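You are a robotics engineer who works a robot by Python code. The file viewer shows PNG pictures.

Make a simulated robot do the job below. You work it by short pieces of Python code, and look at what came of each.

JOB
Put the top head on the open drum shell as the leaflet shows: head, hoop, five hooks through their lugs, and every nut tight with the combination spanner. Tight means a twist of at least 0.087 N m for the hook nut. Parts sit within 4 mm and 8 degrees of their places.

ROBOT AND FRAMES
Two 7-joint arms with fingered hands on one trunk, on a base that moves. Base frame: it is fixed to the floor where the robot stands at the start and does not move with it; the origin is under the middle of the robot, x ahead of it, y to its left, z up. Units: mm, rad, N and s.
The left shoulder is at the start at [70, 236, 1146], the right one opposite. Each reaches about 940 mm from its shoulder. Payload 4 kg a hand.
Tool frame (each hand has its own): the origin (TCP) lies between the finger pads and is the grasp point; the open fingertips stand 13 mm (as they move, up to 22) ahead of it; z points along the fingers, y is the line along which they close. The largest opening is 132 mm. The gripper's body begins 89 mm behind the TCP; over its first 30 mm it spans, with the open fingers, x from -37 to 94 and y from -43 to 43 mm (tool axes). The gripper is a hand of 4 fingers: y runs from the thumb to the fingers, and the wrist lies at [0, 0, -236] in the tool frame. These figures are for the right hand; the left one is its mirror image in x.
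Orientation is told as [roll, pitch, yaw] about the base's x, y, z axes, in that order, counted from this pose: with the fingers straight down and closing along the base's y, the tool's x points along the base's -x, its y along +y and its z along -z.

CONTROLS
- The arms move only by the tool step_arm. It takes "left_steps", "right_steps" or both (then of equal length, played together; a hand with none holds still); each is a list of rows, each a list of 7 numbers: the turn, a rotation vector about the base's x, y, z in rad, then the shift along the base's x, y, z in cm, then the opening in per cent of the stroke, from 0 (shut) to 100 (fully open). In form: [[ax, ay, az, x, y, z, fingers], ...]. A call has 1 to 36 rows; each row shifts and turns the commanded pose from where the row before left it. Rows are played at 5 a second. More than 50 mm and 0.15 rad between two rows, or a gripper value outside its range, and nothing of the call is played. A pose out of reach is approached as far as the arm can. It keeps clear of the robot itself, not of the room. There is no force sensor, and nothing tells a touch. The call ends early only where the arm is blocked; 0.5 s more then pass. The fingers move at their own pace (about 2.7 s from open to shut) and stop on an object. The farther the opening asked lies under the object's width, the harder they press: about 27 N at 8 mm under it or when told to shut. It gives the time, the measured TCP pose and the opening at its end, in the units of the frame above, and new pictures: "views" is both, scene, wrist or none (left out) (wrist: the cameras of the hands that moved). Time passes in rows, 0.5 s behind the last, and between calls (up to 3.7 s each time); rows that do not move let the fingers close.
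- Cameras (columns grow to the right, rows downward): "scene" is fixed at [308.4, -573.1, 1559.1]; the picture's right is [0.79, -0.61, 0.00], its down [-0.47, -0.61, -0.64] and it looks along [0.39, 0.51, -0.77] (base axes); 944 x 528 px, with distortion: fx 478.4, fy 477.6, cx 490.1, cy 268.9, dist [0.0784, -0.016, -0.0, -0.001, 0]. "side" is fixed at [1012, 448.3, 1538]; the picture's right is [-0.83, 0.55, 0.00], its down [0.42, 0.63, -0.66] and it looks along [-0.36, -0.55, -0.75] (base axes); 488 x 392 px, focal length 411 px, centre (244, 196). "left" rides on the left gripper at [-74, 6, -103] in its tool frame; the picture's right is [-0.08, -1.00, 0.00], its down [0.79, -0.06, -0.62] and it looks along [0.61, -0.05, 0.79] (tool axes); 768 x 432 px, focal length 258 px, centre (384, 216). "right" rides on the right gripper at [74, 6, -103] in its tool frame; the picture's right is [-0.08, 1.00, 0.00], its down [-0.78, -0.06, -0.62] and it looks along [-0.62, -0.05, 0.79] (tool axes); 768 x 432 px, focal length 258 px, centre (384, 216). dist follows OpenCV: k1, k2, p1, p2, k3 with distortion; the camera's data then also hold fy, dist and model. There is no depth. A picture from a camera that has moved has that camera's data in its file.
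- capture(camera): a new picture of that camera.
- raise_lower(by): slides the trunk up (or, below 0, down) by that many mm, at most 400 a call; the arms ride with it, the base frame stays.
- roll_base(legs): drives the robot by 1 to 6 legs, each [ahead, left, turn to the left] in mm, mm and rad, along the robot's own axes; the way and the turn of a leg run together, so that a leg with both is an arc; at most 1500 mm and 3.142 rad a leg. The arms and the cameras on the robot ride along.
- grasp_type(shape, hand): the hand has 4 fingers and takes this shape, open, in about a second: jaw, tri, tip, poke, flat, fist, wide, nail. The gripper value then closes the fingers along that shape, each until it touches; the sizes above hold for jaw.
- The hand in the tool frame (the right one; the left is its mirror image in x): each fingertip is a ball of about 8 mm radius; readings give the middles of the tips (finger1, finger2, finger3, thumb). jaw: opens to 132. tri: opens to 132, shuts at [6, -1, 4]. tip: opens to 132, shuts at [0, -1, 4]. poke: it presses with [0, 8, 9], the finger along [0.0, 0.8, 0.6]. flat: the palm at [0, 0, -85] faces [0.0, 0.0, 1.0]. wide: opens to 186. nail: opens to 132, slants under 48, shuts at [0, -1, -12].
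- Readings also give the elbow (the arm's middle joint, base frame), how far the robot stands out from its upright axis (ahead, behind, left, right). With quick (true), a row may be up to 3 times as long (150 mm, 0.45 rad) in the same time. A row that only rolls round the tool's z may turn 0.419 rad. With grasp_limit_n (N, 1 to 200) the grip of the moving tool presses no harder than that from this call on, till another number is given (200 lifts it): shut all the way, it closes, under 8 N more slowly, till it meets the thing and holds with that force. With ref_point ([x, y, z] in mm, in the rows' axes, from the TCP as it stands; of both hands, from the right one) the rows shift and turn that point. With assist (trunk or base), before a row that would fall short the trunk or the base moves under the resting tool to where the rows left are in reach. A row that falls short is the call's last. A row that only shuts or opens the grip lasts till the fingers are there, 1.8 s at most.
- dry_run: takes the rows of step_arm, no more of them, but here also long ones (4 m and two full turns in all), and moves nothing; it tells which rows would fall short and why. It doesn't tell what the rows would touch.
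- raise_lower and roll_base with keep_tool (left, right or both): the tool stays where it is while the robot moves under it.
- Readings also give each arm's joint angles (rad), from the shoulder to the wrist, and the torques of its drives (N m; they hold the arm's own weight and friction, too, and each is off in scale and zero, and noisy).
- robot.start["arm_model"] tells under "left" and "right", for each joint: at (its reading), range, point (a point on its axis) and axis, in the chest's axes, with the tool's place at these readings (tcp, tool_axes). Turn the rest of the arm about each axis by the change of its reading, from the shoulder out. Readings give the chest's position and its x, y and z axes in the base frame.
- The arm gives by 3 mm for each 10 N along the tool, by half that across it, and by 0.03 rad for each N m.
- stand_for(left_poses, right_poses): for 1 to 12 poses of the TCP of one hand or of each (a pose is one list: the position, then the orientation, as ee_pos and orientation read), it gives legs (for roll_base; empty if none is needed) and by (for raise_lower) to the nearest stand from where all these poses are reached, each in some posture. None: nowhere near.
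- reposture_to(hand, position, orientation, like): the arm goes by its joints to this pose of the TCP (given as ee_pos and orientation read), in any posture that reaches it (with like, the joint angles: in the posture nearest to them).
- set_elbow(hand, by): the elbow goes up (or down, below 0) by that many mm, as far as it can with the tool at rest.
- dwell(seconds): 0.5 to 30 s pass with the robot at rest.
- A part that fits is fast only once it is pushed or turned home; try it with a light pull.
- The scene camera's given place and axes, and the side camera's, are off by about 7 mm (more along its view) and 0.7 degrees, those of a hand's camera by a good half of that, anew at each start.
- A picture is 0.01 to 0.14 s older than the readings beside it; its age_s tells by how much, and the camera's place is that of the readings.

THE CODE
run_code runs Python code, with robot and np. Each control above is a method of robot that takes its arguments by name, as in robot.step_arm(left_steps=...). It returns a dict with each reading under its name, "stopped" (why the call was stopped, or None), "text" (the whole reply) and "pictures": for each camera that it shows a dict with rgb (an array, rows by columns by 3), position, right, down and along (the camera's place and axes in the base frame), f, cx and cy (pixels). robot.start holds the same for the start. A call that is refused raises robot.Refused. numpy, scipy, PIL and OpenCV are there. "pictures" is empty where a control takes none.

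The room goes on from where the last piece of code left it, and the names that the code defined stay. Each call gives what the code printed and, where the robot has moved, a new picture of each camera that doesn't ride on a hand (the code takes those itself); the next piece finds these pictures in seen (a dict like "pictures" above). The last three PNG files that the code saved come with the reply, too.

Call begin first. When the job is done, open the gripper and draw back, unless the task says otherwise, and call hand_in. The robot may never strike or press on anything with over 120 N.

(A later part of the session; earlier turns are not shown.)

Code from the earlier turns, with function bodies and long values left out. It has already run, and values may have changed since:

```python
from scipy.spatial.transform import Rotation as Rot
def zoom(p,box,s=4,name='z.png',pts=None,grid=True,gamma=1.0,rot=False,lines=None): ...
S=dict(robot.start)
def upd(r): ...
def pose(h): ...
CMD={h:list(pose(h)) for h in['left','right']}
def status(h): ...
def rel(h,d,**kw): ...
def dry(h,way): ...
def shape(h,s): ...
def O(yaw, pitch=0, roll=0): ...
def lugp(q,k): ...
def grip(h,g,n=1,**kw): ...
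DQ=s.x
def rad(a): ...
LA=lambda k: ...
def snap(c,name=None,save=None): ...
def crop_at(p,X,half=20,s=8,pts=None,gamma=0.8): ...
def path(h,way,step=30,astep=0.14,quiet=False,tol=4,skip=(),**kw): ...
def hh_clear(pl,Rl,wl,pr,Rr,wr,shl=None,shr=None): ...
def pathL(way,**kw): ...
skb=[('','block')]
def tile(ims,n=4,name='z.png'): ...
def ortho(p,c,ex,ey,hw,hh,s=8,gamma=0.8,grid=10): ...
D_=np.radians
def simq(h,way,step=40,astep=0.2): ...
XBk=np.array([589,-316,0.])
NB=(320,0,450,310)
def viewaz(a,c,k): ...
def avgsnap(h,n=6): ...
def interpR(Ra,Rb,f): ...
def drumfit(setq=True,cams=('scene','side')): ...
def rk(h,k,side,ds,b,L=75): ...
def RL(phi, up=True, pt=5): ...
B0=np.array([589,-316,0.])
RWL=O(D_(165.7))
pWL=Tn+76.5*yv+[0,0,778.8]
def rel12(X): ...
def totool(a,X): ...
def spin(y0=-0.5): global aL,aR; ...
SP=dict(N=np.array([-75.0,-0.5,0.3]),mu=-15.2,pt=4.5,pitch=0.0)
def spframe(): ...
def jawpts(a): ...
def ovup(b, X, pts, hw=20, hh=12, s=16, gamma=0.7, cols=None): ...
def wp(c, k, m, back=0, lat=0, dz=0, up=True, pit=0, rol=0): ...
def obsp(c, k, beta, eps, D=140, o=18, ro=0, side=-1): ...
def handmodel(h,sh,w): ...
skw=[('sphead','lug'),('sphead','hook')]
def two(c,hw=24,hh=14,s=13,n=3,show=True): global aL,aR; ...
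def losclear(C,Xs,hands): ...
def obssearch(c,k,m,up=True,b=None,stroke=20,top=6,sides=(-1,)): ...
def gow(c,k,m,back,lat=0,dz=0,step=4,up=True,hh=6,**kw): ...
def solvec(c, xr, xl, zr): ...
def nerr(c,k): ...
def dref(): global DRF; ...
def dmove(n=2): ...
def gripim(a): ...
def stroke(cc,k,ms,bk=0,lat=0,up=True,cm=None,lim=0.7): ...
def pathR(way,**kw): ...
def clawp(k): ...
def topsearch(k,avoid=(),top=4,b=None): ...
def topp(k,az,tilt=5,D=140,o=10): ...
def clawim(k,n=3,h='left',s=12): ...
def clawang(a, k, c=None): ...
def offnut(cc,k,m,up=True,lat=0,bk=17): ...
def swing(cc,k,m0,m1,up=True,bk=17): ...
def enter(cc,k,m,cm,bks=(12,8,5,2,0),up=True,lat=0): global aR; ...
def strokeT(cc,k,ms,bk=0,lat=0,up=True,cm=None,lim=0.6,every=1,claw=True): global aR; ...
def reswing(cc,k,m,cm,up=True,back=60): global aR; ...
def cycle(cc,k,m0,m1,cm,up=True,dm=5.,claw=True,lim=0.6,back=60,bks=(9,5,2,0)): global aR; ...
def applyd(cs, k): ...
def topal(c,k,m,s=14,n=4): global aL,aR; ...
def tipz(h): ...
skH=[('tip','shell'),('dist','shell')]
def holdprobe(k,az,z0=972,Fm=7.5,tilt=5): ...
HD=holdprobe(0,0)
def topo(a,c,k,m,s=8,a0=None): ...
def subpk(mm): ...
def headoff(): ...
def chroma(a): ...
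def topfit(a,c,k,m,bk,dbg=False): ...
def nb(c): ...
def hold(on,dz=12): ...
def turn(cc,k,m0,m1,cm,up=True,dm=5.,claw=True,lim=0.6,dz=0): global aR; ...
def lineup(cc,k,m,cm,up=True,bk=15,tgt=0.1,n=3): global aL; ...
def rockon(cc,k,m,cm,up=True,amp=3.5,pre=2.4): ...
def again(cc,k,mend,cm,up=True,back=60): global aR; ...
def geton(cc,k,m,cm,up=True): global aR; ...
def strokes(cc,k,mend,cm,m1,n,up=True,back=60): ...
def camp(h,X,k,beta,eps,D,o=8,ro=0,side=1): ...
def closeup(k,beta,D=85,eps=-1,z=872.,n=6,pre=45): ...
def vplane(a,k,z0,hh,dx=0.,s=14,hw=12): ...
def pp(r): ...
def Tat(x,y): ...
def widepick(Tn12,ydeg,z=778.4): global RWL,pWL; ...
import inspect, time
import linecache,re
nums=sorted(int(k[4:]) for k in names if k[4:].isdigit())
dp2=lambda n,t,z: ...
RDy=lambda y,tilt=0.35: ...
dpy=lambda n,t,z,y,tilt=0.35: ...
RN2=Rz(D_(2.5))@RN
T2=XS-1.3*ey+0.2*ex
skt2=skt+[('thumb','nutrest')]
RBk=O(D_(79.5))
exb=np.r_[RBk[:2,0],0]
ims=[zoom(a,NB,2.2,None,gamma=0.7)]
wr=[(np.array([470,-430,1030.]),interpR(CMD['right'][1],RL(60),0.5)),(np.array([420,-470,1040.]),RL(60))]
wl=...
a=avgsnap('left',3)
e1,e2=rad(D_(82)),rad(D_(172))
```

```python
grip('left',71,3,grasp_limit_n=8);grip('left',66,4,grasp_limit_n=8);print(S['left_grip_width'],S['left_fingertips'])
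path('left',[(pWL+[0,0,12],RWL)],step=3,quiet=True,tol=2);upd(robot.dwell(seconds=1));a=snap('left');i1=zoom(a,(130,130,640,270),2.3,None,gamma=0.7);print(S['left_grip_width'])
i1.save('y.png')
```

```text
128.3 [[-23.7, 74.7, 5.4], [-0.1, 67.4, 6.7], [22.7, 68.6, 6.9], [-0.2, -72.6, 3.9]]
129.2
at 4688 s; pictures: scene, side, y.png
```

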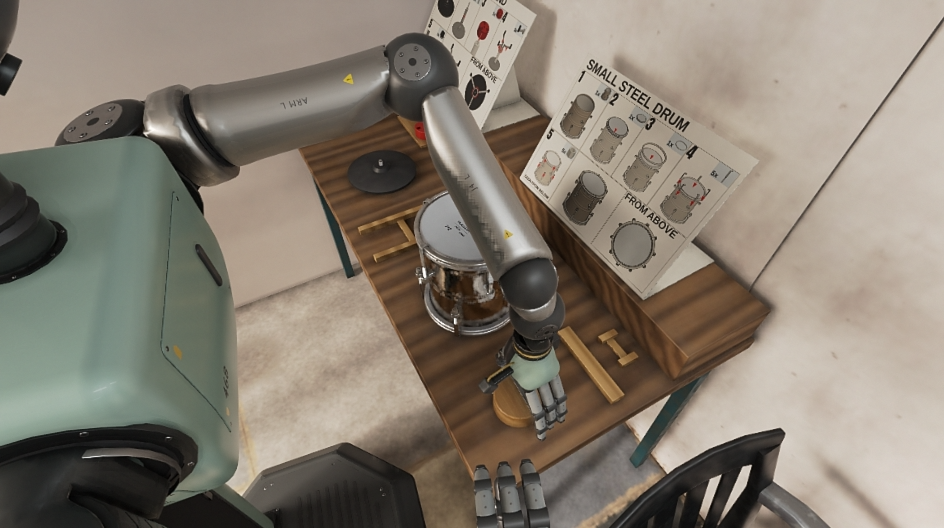

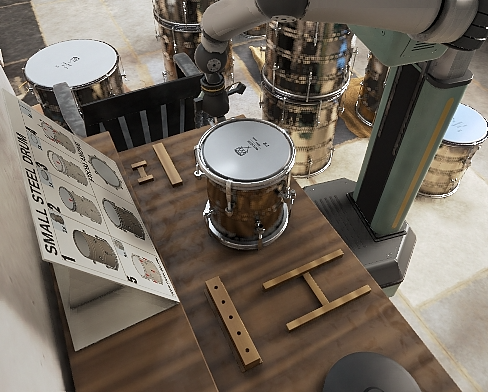

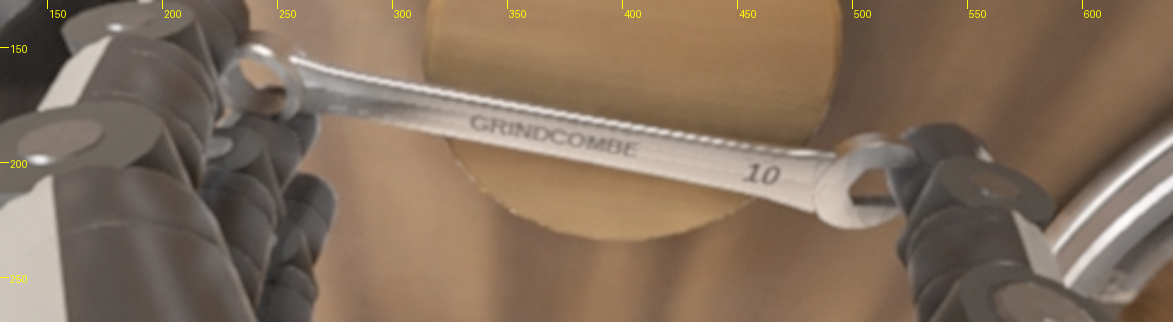

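```python
RHO=O(D_(75.9));pHO=np.array([575,-290,960.])
wl=[(pWL+[0,0,60],RWL),(np.array([578,-305,900.]),O(D_(135))),(pHO,RHO)];print(simq('left',wl))
pathL(wl,step=15,astep=0.1,quiet=True);upd(robot.dwell(seconds=0.5));aL=avgsnap('left',3);print(S['left_grip_width'],S['left_fingertips'],status('left'))
zoom(aL,(130,130,640,270),2.3,'y.png',gamma=0.7)
X0=aL['tp']+aL['tR']@np.array([0,0,0.5]);ortho(aL,X0,-aL['tR'][:,1],-aL['tR'][:,0],85,25,s=8).save('z.png')
```

```text
((0.4, 2, 0), (96, 'hook1', 24), array([ 2.24,  0.09, -2.13,  1.83, -0.93,  0.52,  0.21]))
hand-hand (148.5, 'fin', 'thumbtip')
127.9 [[-22.5, 74.1, 4.8], [0.0, 67.7, 6.3], [23.1, 68.3, 7.0], [-0.6, -72.1, 4.0]] left p=[ 574.  -289.3  962. ] o=[0.006 0.    1.331] w=127.9 err=[-1.   0.7  2. ] aerr=[0.001 0.006 0.006] q=[ 2.35  0.03 -2.26  1.87 -0.74  0.58  0.29]
at 4693 s; pictures: scene, side, y.png, z.png
```

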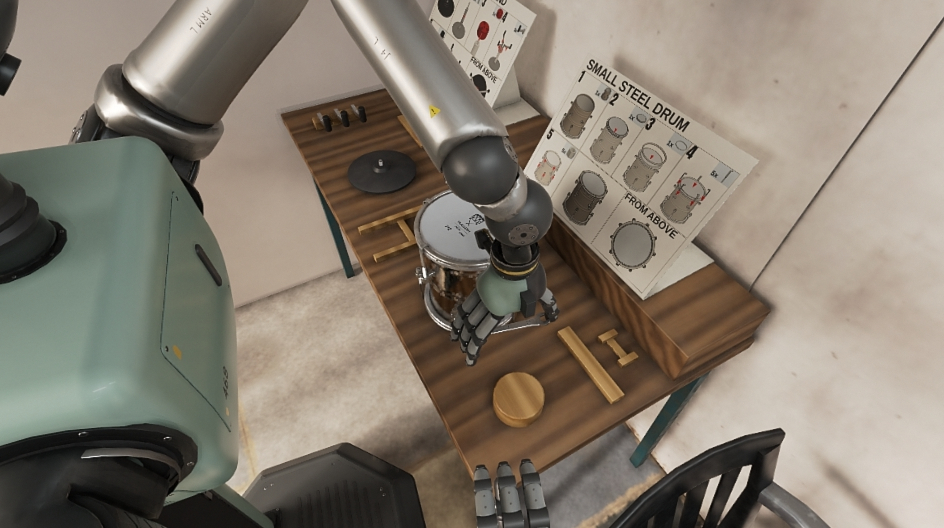

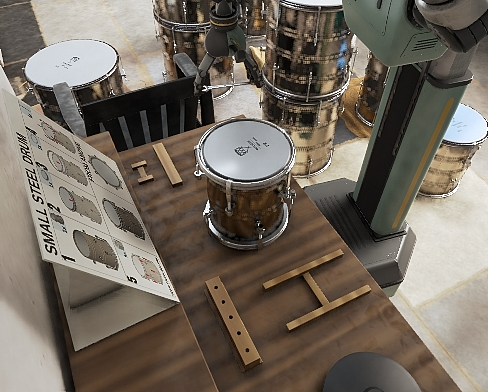

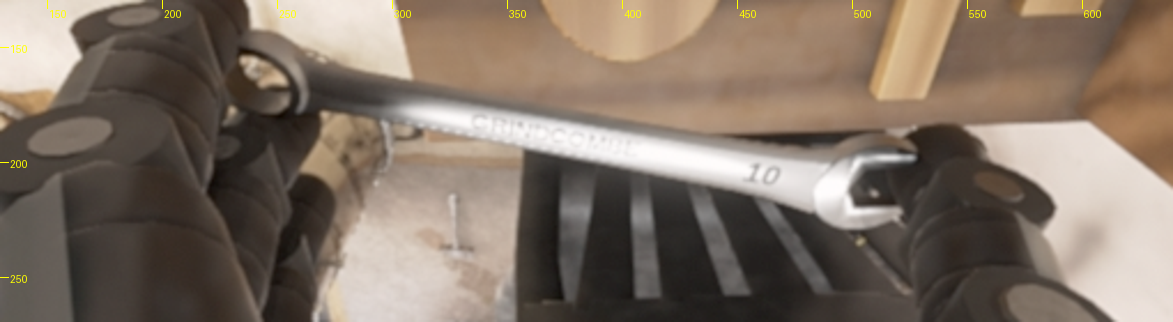

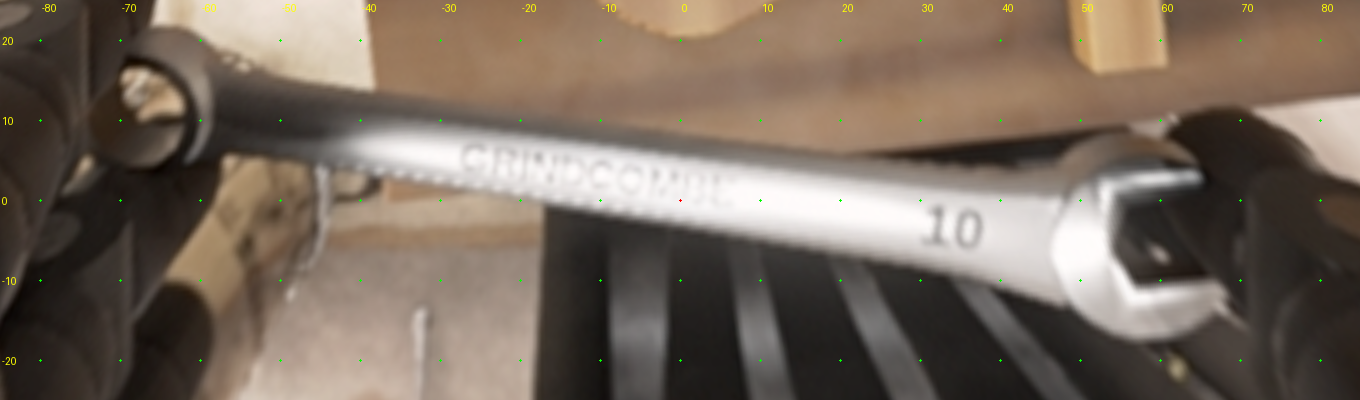

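```python
RR=RL(68.4);LN,LRg=np.array([4.8,-57.5,1.2]),np.array([-11.3,66,1.2]);Lg=LN+(LRg-LN)*73/124.6
Xg=aL['tp']+aL['tR']@Lg
wr=[(Xg-RR@np.array([0,0,160])+[0,0,50],RR),(Xg-RR@np.array([0,0,34.5]),RR)];print(simq('right',wr))
pathR(wr,step=20,quiet=True);upd(robot.dwell(seconds=0.5));aL=avgsnap('left',3);aR=avgsnap('right',3)
Nn=aL['tp']+aL['tR']@LN;Rg=aL['tp']+aL['tR']@LRg;Md=aL['tp']+aL['tR']@Lg;Q1=(Md+Rg)/2;Q2=(Md+Nn)/2
print(totool(aR,Nn),totool(aR,Rg),totool(aR,Md),status('right'))
tile([crop_at(aR,x,25,7,pts=[x]) for x in(Q1,Md,Q2)]+[crop_at(aL,x,25,7,pts=[x]) for x in(Q1,Md,Q2)],3)
```

```text
((0.37, 4, 0), (72, 'chair', 13), array([ 1.24,  1.05, -2.  ,  1.96,  0.41,  0.65,  1.13]))
hand-hand (12.3, 'fin', 'findist')
[-73.405  -2.428  33.447] [51.128 -0.933 32.683] [-0.444 -1.552 32.999] right p=[ 548.2 -312.1  959.2] o=[ 1.658 -0.006 -0.375] w=26.7 err=[-0.2  1.1  1.4] aerr=[-0.002 -0.006  0.002] q=[ 1.33  1.03 -2.11  1.97  0.48  0.63  1.14]
at 4697 s; pictures: scene, side, z.png
```

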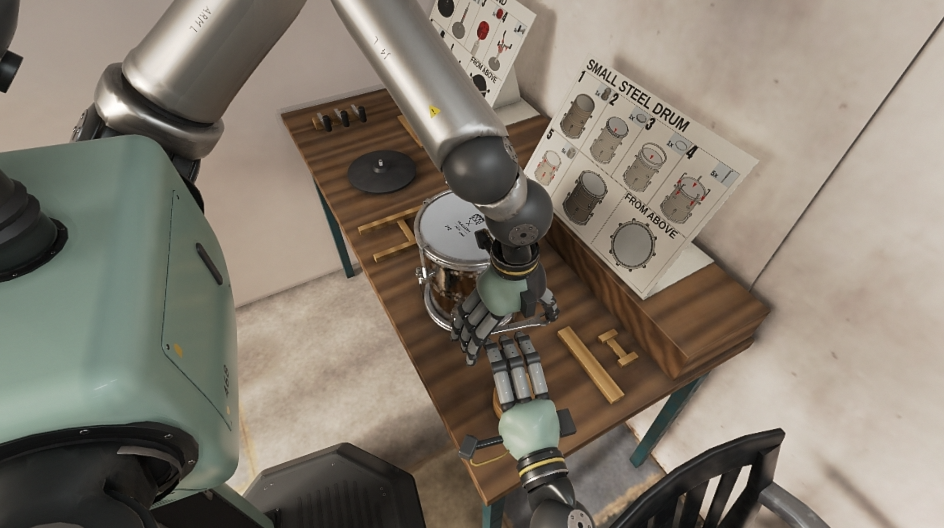

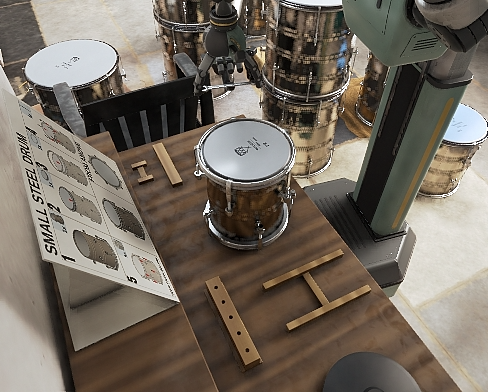

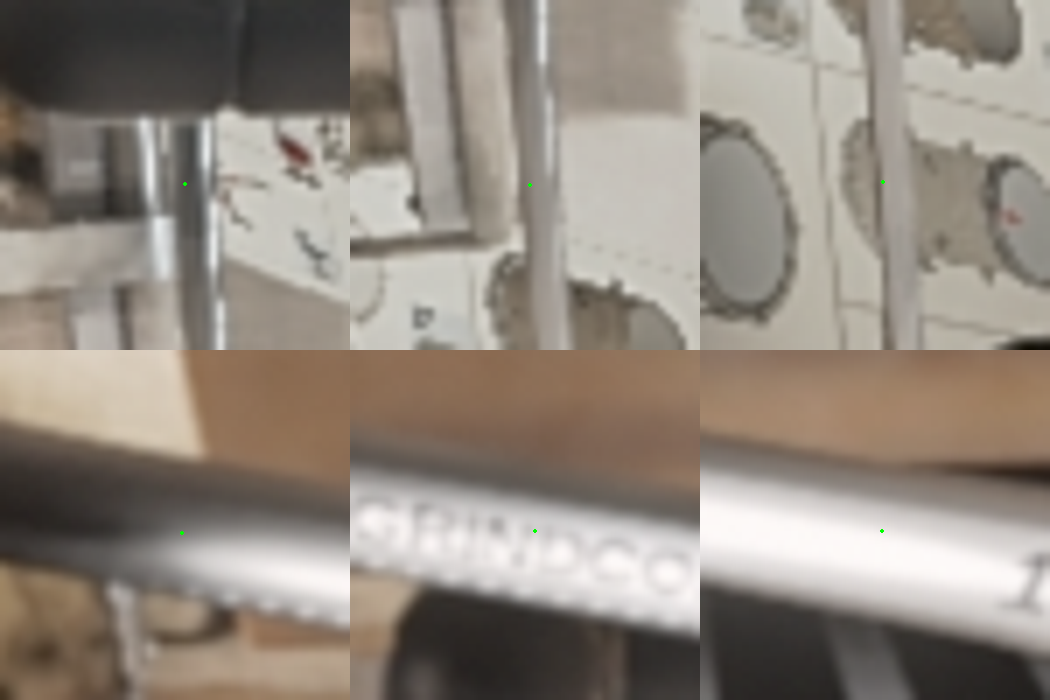

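```python
grip('right',12,2,grasp_limit_n=12)
pRg=CMD['right'][0]+RR@np.array([-2.5,0.2,27.6])
pathR([(pRg,RR)],step=6,quiet=True,hh=2);upd(robot.dwell(seconds=0.5))
grip('right',5.5,3,grasp_limit_n=12);aL=avgsnap('left',3);aR=avgsnap('right',3)
print(status('right'),S['right_fingertips'])
tp=[aR['tp']+aR['tR']@np.array(x) for x in S['right_fingertips']];print([np.round(totool(aL,x),1) for x in tp],totool(aR,aL['tp']+aL['tR']@Lg))
def overR(aL,aR,y):
    R=aR['tR'];return ortho(aL,aR['tp']+R@np.array([0,y,4.5]),-R[:,0],R[:,2],45,18,s=10,gamma=0.7)
tile([overR(aL,aR,1.0),overR(aL,aR,S['right_fingertips'][1][1])],1,'y.png');zoom(aR,(330,60,440,300),4,'z.png',gamma=0.7)
```

```text
hand-hand (6.4, 'fin', 'fin')
right p=[ 560.1 -288.7  960.9] o=[ 1.658 -0.006 -0.375] w=7.3 err=[-0.8 -0.1  0.5] aerr=[-0.002 -0.006  0.002] q=[ 1.34  0.96 -2.11  1.97  0.5   0.57  1.15] [[23.1, 12.3, 6.2], [-0.2, 10.7, 4.6], [-22.4, 12.3, 5.0], [0.0, -12.3, 3.2]]
[array([ -6. ,  36.1, -11.3]), array([-1.4, 13.1, -9.9]), array([  1.4,  -8.9, -11.7]), array([-2. , 13. , 13.2])] [ 2.062 -0.557  6.627]
at 4702 s; pictures: scene, side, y.png, z.png
```

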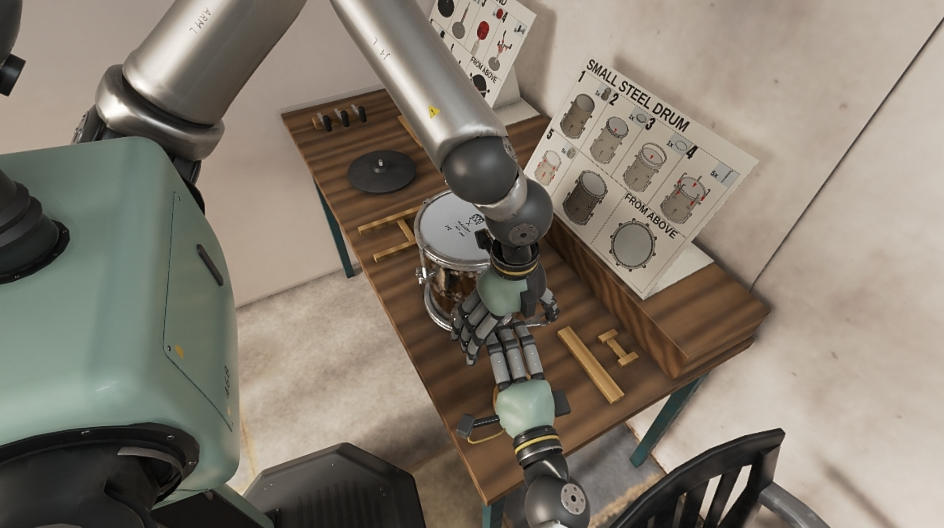

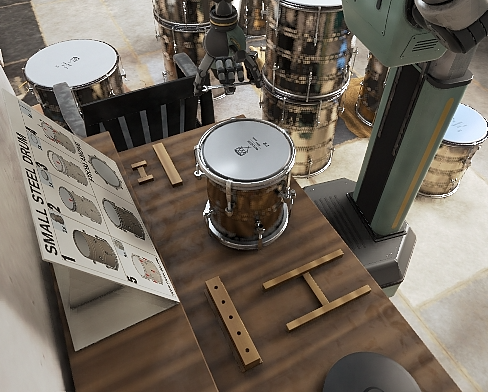

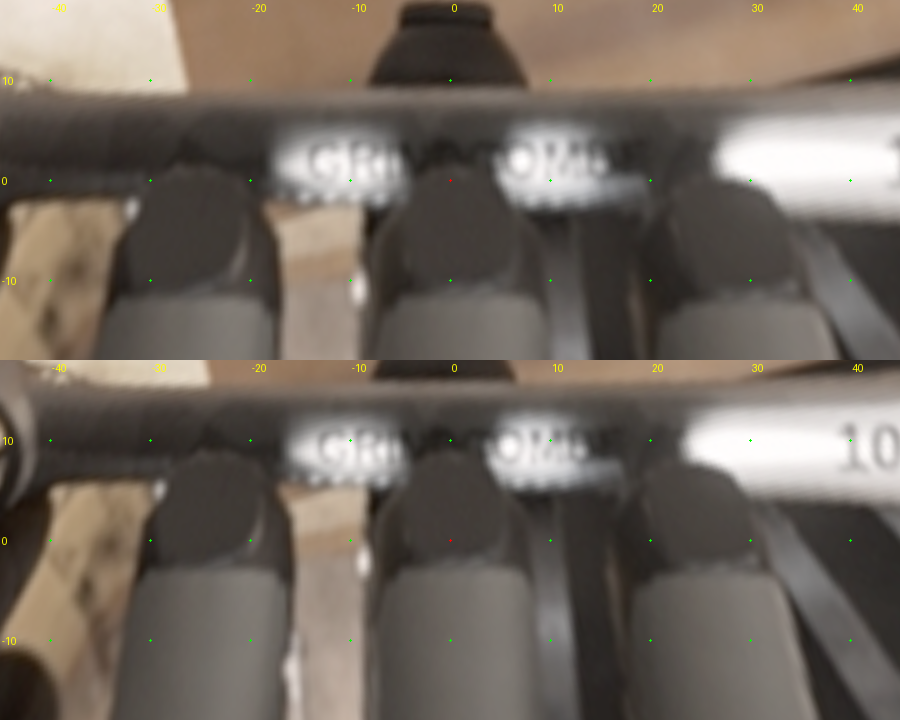

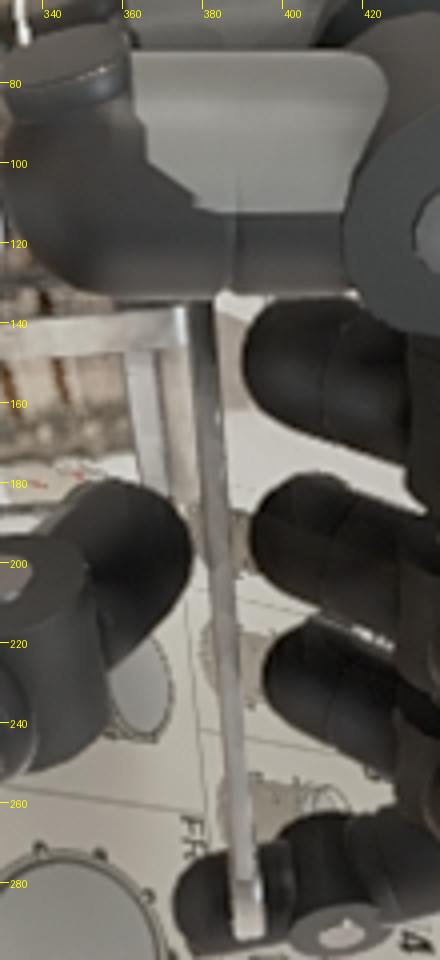

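```python
pathR([(pRg+RR@np.array([0,0,2.2]),RR)],step=6,quiet=True,hh=2);upd(robot.dwell(seconds=0.5))
aL=avgsnap('left',3);aR=avgsnap('right',2);i0=overR(aL,aR,1.0)
grip('right',0,5,grasp_limit_n=12);upd(robot.dwell(seconds=0.5));aL=avgsnap('left',3);aR=avgsnap('right',3);print(S['right_fingertips'],S['left_fingertips'])
tile([i0,overR(aL,aR,1.0),overR(aL,aR,S['right_fingertips'][1][1])],1,'y.png');zoom(aR,(330,60,440,300),4,'z.png',gamma=0.7)
```

```text
hand-hand (7.1, 'fin', 'fin')
[[22.8, 7.1, 5.8], [-0.2, 7.1, 4.7], [-23.6, 6.9, 5.3], [-0.2, -8.5, 3.7]] [[-22.5, 74.1, 4.8], [0.0, 67.7, 6.3], [23.1, 68.3, 7.0], [0.1, -73.6, 4.2]]
at 4705 s; pictures: scene, side, y.png, z.png
```

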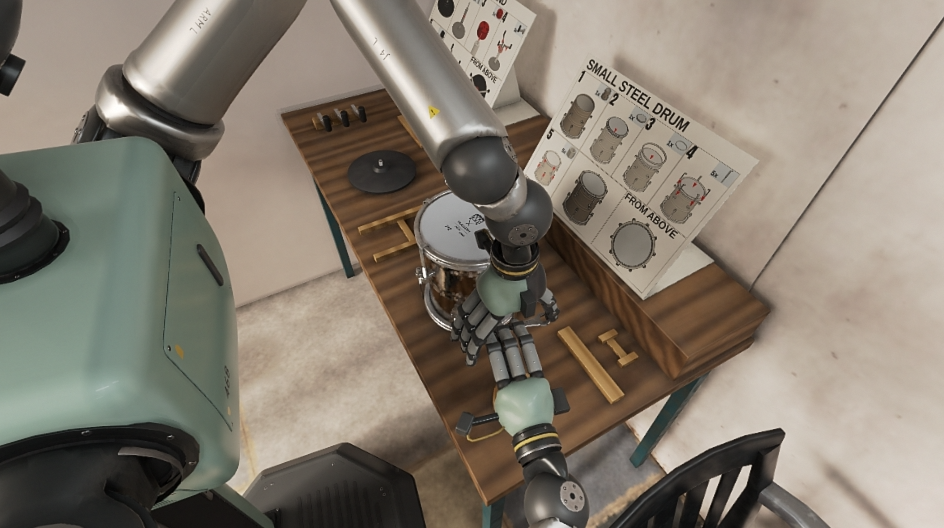

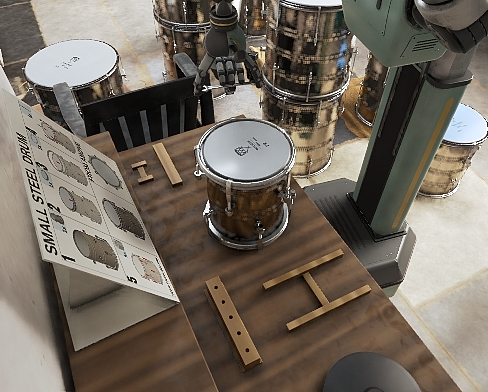

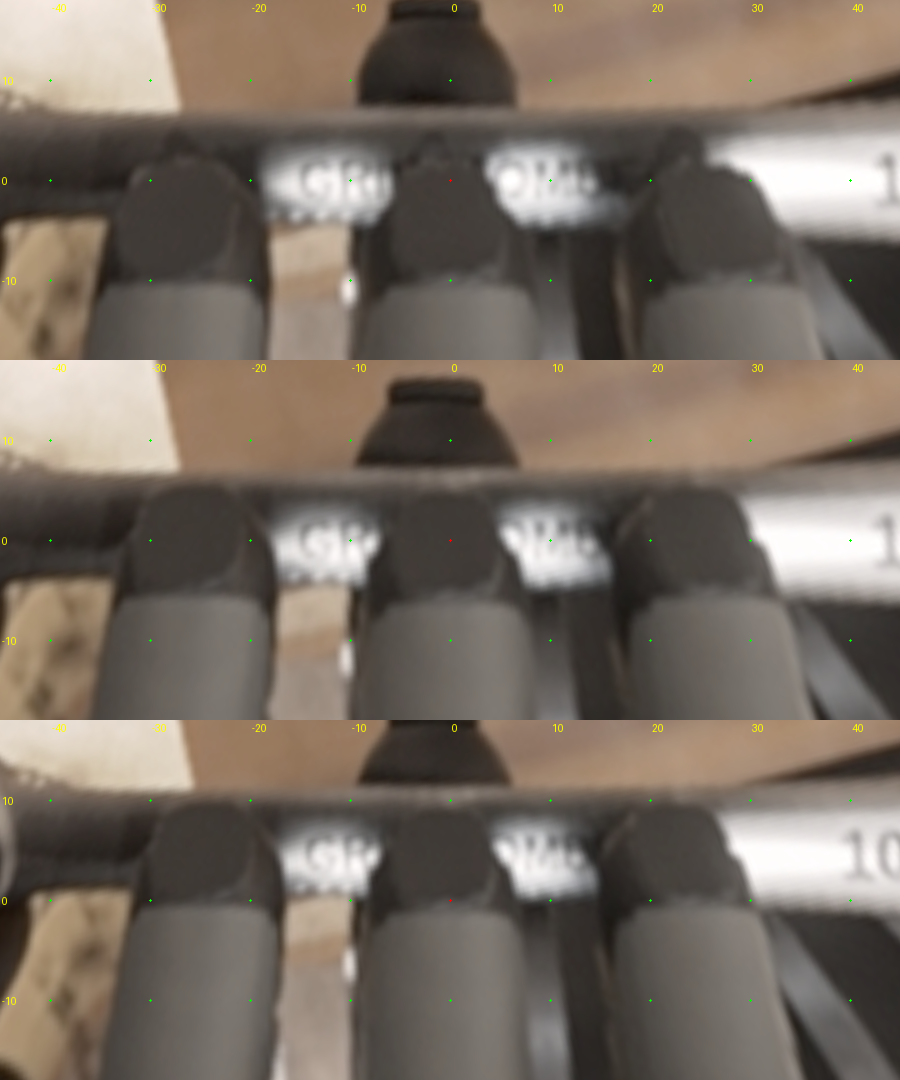

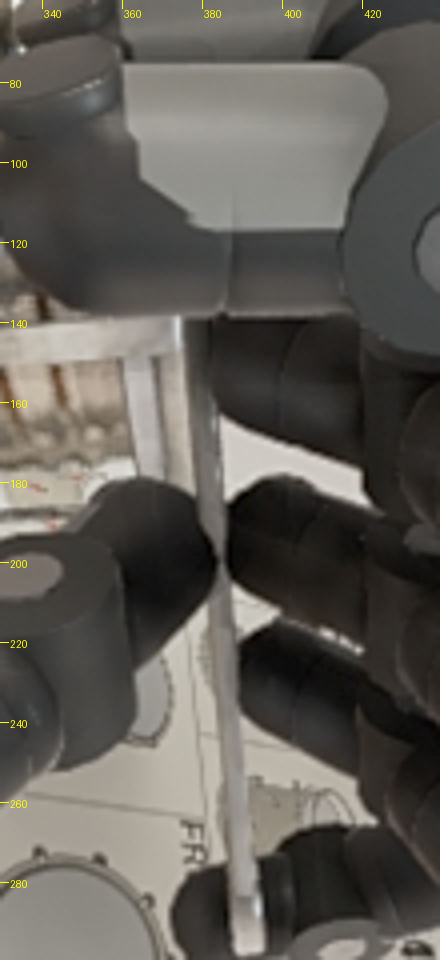

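```python
grip('left',74,4,grasp_limit_n=8);grip('left',84,4,grasp_limit_n=8)
pathL([(pHO+[0,0,40],RHO),(pHO+[0,0,90],RHO)],step=12,quiet=True,hh=2)
aR=snap('right');Hd=aR['tp']+aR['tR']@np.array([-12,0,4.5]);Rv=O(D_(68.4))@Rot.from_euler('y',D_(-10)).as_matrix()
if (Rv[:,2])@RR[:,2]<0:Rv=O(D_(68.4))@Rot.from_euler('y',D_(10)).as_matrix()
pv=Hd+[0,0,195]-Rv@np.array([-74,6,-103.]);print(hh_clear(pv,Rv,156,*pose('right'),4))
pathL([(pv,Rv)],step=20,quiet=True,hh=8);upd(robot.dwell(seconds=0.5));tile(spin(),1)
print(SP)
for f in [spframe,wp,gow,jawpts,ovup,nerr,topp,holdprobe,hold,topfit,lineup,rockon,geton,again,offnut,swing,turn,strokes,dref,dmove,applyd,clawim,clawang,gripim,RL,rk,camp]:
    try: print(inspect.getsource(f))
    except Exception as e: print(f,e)
```

```text
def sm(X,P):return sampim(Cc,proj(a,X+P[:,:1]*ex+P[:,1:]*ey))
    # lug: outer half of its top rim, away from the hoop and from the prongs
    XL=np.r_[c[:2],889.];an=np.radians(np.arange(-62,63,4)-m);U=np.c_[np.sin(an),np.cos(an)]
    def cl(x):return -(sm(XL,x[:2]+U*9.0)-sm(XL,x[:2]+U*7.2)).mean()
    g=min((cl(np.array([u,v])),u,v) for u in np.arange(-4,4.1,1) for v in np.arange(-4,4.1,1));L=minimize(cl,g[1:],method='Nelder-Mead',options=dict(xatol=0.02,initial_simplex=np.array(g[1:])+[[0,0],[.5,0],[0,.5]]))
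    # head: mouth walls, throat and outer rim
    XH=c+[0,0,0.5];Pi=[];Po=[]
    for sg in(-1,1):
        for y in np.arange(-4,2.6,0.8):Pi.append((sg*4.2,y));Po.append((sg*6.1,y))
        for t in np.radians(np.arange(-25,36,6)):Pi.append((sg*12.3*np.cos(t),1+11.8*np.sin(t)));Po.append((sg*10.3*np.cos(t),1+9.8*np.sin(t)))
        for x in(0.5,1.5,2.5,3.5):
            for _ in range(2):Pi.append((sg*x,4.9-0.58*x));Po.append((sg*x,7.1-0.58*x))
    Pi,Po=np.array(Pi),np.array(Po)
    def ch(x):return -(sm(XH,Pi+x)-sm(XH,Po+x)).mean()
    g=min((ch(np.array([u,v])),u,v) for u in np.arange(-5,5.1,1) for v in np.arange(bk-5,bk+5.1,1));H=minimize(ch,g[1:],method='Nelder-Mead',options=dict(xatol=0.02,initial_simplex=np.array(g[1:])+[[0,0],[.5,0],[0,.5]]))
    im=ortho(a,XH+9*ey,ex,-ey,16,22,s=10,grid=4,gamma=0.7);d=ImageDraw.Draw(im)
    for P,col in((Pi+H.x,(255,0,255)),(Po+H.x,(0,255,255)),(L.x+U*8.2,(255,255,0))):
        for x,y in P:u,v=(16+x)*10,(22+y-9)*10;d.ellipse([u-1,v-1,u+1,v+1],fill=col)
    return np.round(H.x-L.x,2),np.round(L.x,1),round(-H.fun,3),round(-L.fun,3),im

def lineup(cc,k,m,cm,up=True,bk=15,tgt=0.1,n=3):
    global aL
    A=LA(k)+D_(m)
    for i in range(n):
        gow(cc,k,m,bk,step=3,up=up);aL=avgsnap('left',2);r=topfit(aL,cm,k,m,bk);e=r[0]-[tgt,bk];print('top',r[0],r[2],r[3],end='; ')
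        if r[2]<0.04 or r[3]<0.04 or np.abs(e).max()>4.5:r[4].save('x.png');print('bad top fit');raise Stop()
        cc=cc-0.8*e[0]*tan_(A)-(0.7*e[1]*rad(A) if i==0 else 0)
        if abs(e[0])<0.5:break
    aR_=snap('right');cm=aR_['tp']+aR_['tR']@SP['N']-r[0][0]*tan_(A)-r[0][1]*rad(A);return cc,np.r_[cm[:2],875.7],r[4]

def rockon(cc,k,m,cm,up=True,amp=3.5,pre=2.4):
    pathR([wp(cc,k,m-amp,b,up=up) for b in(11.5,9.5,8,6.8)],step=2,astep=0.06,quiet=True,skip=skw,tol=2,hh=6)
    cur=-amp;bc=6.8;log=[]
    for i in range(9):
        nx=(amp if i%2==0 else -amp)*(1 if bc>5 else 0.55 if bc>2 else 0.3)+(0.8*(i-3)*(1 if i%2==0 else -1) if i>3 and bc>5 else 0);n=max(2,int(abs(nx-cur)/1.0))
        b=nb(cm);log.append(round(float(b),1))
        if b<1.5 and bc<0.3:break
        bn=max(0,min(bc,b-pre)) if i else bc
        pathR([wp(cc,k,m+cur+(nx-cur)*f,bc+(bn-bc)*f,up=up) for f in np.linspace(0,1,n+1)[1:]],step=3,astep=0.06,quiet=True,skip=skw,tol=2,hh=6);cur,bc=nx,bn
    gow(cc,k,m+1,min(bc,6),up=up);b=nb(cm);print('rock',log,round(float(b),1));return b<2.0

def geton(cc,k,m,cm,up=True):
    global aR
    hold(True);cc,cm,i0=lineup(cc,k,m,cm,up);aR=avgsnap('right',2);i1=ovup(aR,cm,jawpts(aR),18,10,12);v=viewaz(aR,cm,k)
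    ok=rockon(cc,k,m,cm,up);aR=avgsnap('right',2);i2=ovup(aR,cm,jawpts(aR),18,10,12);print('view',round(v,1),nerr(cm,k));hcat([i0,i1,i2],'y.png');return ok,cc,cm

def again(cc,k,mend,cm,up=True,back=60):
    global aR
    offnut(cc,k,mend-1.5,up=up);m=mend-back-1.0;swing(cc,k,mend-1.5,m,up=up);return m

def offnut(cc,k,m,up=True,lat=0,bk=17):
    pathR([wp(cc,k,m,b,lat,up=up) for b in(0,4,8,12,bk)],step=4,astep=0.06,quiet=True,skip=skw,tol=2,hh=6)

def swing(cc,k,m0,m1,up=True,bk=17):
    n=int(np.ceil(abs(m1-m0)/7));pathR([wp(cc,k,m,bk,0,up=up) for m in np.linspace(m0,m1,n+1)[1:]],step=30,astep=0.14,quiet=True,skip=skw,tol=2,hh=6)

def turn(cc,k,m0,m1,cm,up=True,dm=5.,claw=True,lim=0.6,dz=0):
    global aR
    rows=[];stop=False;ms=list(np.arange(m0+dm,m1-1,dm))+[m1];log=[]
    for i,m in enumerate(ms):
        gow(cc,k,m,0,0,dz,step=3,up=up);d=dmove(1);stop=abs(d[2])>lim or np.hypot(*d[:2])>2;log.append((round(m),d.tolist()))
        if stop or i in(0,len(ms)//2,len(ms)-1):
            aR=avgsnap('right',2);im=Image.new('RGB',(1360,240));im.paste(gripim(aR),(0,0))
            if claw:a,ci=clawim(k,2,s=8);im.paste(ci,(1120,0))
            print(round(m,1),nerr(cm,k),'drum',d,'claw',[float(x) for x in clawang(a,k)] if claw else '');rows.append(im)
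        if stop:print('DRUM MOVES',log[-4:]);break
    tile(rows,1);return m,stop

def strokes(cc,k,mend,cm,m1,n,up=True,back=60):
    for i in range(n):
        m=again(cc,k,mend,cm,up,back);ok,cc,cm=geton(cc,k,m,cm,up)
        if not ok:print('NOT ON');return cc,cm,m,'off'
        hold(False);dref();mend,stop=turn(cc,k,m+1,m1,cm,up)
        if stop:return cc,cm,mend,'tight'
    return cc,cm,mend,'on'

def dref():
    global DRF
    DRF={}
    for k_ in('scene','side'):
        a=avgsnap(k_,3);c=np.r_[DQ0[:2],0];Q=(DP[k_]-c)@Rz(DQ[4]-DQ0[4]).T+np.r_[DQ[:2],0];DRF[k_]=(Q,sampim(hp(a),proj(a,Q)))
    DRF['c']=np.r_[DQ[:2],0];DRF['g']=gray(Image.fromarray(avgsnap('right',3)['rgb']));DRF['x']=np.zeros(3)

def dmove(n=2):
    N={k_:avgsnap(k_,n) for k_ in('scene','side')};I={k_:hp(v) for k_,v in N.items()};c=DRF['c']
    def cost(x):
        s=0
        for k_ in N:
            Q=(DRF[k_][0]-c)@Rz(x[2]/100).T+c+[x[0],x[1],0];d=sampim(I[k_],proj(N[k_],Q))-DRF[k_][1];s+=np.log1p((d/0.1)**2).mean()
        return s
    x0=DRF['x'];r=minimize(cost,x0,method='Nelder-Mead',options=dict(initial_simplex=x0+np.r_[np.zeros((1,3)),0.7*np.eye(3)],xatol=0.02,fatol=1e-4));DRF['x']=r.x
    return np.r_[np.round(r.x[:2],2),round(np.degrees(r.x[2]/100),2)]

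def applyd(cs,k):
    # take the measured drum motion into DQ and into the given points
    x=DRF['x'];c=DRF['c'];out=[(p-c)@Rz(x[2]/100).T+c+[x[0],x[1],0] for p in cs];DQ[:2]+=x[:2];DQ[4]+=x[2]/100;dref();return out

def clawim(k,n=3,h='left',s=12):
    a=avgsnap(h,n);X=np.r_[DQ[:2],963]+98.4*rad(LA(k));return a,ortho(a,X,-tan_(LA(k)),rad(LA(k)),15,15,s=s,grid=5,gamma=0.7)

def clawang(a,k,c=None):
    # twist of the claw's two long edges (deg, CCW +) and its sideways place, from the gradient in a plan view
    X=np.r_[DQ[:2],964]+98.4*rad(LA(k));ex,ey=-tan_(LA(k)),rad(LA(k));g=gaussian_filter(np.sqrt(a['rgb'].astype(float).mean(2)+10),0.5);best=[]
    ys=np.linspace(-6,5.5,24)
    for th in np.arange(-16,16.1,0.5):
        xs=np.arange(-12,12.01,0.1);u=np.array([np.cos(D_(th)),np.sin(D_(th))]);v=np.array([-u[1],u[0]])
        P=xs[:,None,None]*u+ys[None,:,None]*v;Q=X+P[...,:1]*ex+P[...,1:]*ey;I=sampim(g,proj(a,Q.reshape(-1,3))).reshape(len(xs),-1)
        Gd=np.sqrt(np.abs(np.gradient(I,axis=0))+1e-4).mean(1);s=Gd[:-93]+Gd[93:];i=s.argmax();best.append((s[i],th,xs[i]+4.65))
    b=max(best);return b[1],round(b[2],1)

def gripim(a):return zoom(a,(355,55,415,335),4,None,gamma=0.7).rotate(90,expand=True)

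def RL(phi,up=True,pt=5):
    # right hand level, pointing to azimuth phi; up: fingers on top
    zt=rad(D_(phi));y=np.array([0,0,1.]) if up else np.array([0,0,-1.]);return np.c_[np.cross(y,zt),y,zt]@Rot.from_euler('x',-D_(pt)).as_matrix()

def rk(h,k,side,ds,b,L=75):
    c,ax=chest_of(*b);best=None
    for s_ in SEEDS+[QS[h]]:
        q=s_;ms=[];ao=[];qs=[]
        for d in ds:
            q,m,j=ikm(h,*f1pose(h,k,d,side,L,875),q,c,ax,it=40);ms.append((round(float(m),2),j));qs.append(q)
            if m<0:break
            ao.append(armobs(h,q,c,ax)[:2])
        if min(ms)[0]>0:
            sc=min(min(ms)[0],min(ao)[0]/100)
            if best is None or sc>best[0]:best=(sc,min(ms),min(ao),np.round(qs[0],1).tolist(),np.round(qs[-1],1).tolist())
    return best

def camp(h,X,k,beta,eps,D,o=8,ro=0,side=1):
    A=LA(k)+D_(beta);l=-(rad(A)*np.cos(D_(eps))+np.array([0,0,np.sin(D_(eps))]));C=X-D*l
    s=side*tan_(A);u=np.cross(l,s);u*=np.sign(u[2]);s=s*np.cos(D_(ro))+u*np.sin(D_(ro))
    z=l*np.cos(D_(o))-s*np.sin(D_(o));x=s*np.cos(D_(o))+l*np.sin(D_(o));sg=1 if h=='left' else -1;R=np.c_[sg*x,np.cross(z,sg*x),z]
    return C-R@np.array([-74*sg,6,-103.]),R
at 4716 s; pictures: scene, side, z.png
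```

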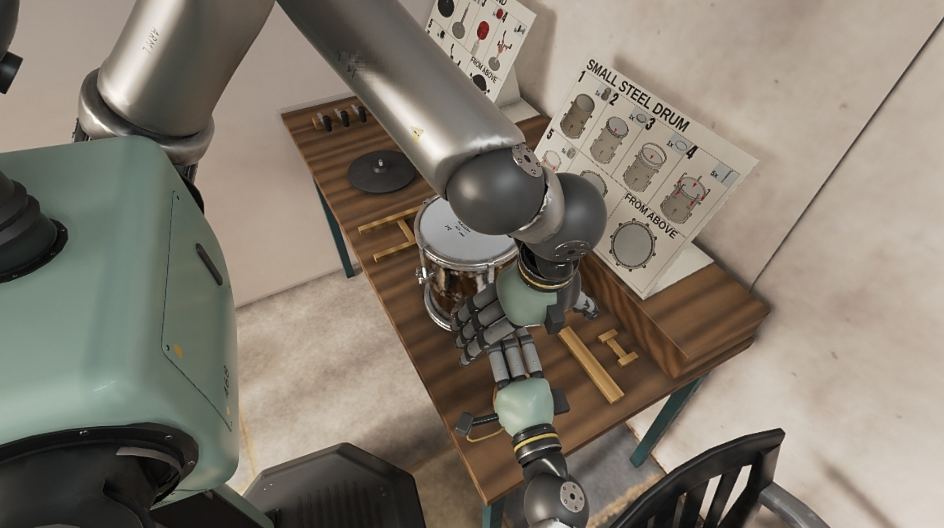

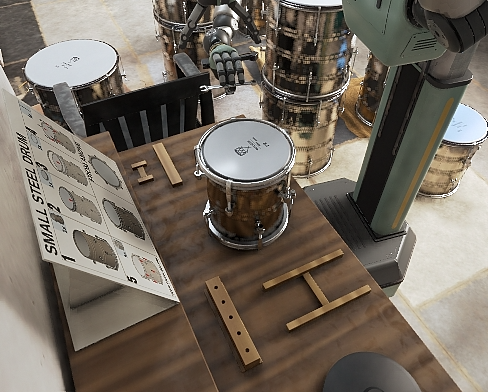

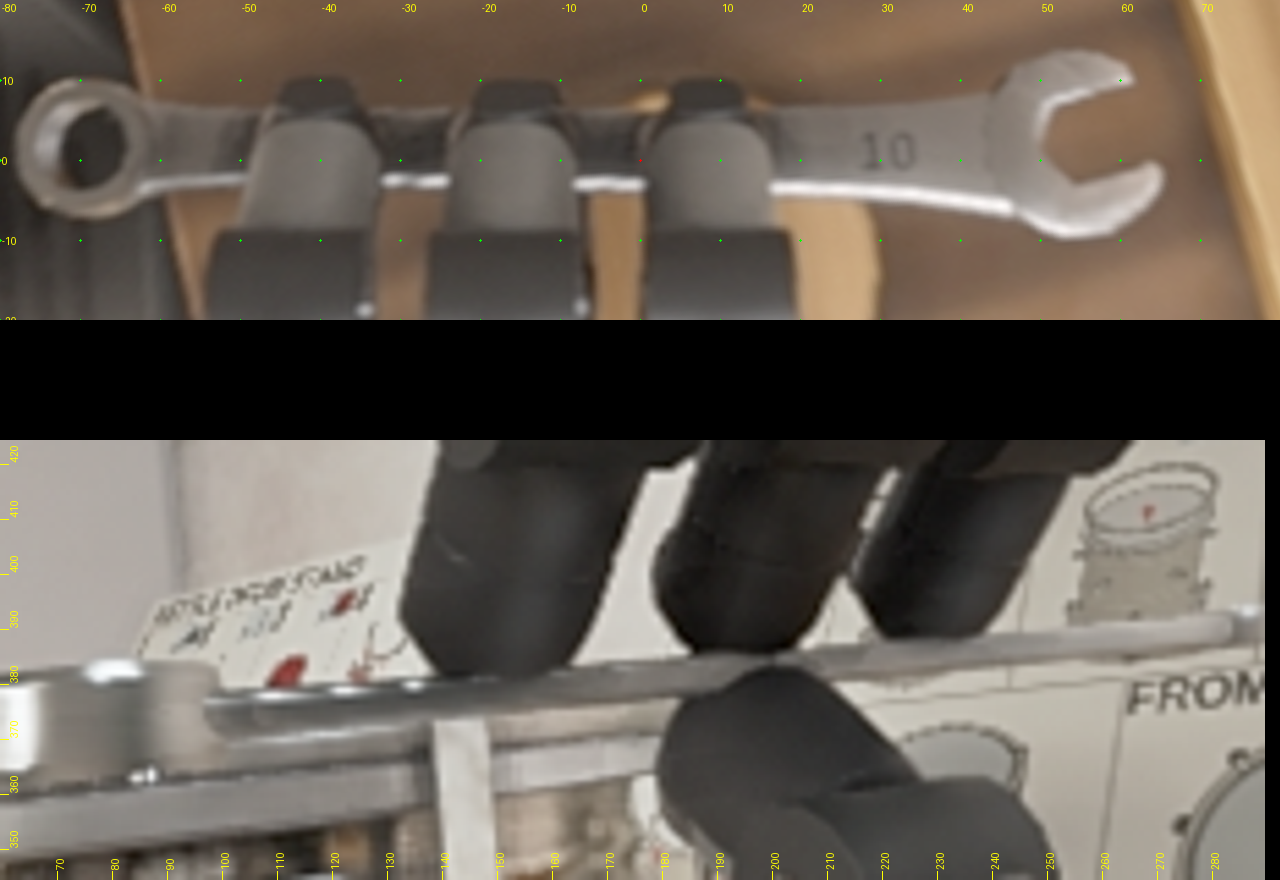

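```python
print(SP,np.round(totool(aR,aL['position']),0))
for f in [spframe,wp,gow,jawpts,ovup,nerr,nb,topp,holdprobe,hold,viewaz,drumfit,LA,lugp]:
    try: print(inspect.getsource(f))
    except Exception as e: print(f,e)
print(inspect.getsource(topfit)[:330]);print(HD,skw,skH,DQ)
R=aR['tR'];ortho(aL,aR['tp']+R@np.array([-70,1.0,7]),-R[:,0],R[:,2],20,16,s=24,grid=2,gamma=0.7).save('y.png');zoom(aR,(370,250,415,305),16,'z.png',gamma=0.8)
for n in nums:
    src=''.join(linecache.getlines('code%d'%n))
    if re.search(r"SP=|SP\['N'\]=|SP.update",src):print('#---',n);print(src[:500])
```

```text
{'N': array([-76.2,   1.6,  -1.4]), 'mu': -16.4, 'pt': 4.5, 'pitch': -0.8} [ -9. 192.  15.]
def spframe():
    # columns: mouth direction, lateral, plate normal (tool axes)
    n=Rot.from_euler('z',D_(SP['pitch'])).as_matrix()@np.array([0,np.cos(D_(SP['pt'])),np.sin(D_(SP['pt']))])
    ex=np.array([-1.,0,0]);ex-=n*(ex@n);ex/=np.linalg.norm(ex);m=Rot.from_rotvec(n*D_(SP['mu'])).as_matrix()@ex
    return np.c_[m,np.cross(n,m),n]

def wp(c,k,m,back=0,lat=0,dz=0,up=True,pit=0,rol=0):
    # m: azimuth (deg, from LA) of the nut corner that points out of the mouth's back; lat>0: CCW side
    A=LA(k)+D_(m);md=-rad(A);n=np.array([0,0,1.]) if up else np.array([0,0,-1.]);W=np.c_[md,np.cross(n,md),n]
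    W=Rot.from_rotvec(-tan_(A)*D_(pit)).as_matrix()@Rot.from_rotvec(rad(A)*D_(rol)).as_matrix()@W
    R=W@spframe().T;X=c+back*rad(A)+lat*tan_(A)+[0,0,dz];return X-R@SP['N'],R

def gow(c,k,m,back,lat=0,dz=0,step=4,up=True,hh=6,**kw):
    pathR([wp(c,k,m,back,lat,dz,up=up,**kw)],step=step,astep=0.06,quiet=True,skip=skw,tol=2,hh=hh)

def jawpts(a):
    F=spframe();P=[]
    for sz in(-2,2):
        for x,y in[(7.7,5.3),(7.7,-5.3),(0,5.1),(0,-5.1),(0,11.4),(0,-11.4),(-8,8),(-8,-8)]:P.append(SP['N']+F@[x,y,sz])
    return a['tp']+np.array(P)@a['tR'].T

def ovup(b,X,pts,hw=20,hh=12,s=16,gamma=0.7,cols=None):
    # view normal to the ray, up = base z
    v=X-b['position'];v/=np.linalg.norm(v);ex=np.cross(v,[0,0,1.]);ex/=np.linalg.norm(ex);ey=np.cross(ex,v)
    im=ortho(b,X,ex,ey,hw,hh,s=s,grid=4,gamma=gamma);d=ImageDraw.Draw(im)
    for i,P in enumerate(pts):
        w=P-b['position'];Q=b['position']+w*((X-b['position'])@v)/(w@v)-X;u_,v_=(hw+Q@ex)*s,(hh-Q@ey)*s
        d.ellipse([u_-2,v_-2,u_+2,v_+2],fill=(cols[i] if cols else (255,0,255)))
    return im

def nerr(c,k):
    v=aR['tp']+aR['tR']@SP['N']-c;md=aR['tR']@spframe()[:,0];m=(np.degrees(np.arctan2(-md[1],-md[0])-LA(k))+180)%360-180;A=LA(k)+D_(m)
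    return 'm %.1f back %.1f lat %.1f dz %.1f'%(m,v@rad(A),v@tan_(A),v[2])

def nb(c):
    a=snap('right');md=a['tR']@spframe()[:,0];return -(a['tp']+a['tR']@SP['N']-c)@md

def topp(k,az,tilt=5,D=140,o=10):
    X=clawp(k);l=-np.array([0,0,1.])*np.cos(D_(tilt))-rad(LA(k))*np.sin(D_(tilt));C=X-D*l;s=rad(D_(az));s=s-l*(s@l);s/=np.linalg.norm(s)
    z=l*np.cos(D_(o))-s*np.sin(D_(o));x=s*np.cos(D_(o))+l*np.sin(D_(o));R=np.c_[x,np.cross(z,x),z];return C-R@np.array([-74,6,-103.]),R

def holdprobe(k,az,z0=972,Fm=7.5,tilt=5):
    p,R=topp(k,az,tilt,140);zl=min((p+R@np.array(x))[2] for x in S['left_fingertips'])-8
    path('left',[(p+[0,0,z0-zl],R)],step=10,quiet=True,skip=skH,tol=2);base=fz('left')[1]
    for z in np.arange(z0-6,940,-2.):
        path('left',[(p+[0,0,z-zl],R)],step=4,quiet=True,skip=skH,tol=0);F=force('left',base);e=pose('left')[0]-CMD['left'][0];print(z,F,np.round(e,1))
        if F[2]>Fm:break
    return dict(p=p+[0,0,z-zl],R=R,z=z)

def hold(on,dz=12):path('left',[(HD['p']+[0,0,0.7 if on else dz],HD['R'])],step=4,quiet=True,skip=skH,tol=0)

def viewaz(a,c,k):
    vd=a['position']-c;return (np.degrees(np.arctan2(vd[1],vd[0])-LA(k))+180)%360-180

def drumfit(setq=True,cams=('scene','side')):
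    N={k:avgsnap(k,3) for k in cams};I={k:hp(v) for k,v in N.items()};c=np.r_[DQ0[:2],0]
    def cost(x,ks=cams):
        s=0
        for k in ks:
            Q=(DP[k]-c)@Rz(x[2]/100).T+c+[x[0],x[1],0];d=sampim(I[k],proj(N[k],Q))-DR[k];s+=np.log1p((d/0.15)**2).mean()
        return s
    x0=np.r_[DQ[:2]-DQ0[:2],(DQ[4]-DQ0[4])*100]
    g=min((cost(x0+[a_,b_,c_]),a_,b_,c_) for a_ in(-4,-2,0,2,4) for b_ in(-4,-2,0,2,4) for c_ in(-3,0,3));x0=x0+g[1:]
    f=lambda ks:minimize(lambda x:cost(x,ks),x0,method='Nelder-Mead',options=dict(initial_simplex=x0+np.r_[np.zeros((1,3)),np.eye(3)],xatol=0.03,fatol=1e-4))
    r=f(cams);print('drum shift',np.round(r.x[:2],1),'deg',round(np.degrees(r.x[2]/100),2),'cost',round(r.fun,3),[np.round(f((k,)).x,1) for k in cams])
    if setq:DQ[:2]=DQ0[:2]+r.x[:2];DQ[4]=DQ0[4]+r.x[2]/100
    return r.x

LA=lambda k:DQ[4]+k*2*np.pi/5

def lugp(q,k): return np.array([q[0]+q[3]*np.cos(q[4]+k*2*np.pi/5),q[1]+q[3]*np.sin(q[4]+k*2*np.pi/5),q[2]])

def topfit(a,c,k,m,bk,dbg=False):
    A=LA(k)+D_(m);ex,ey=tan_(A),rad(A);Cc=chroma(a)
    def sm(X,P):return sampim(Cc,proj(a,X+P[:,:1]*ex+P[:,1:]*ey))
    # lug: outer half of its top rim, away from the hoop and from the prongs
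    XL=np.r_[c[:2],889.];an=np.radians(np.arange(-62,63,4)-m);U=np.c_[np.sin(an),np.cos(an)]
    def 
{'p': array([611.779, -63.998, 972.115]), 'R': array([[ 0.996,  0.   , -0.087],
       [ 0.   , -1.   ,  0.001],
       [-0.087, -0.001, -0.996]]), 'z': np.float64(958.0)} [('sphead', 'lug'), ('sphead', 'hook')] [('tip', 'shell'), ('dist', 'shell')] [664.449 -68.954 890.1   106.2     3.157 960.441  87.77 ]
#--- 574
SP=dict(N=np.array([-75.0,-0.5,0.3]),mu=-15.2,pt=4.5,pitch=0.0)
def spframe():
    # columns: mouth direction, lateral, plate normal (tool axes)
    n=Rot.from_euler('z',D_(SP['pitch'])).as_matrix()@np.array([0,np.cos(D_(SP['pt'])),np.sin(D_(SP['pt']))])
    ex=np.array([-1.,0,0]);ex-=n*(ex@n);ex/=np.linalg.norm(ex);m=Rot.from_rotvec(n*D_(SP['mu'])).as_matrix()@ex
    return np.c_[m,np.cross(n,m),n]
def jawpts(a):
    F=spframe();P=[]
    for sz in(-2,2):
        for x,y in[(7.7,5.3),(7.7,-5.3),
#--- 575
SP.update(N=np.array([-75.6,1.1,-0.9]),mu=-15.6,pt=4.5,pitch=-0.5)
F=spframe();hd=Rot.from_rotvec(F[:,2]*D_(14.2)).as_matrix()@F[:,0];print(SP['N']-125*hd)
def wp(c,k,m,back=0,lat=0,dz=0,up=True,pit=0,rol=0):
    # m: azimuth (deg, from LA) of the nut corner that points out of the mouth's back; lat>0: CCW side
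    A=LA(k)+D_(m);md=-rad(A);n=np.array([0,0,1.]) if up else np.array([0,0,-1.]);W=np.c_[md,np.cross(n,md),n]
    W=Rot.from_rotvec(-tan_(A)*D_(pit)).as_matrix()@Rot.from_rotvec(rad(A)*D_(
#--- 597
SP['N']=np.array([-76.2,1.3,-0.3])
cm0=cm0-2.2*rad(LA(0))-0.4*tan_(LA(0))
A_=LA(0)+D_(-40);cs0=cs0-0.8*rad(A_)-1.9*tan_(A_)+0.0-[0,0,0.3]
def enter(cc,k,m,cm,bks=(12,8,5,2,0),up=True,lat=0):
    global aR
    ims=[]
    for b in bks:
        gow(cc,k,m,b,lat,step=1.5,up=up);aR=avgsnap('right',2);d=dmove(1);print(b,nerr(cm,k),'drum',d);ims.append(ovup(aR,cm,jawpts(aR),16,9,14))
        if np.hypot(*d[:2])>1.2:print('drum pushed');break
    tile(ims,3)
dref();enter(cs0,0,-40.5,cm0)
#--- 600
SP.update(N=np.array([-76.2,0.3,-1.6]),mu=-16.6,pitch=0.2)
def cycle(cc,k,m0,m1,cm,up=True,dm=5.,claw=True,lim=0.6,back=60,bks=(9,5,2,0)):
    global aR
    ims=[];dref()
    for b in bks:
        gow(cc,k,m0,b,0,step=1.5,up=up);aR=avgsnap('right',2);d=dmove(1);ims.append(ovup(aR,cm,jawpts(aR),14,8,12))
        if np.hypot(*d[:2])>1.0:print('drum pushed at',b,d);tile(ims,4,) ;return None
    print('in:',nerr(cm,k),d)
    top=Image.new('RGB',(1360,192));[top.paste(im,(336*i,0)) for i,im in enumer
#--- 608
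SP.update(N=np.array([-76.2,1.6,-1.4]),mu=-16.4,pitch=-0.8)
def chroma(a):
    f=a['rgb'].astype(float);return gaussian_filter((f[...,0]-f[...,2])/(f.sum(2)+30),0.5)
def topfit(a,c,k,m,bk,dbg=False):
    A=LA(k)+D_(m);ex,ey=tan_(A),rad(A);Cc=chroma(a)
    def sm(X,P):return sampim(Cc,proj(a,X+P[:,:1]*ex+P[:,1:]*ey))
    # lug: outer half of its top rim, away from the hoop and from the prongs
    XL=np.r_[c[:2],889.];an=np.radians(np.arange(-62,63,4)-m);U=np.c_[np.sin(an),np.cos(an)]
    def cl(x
at 4716 s; pictures: y.png, z.png
```

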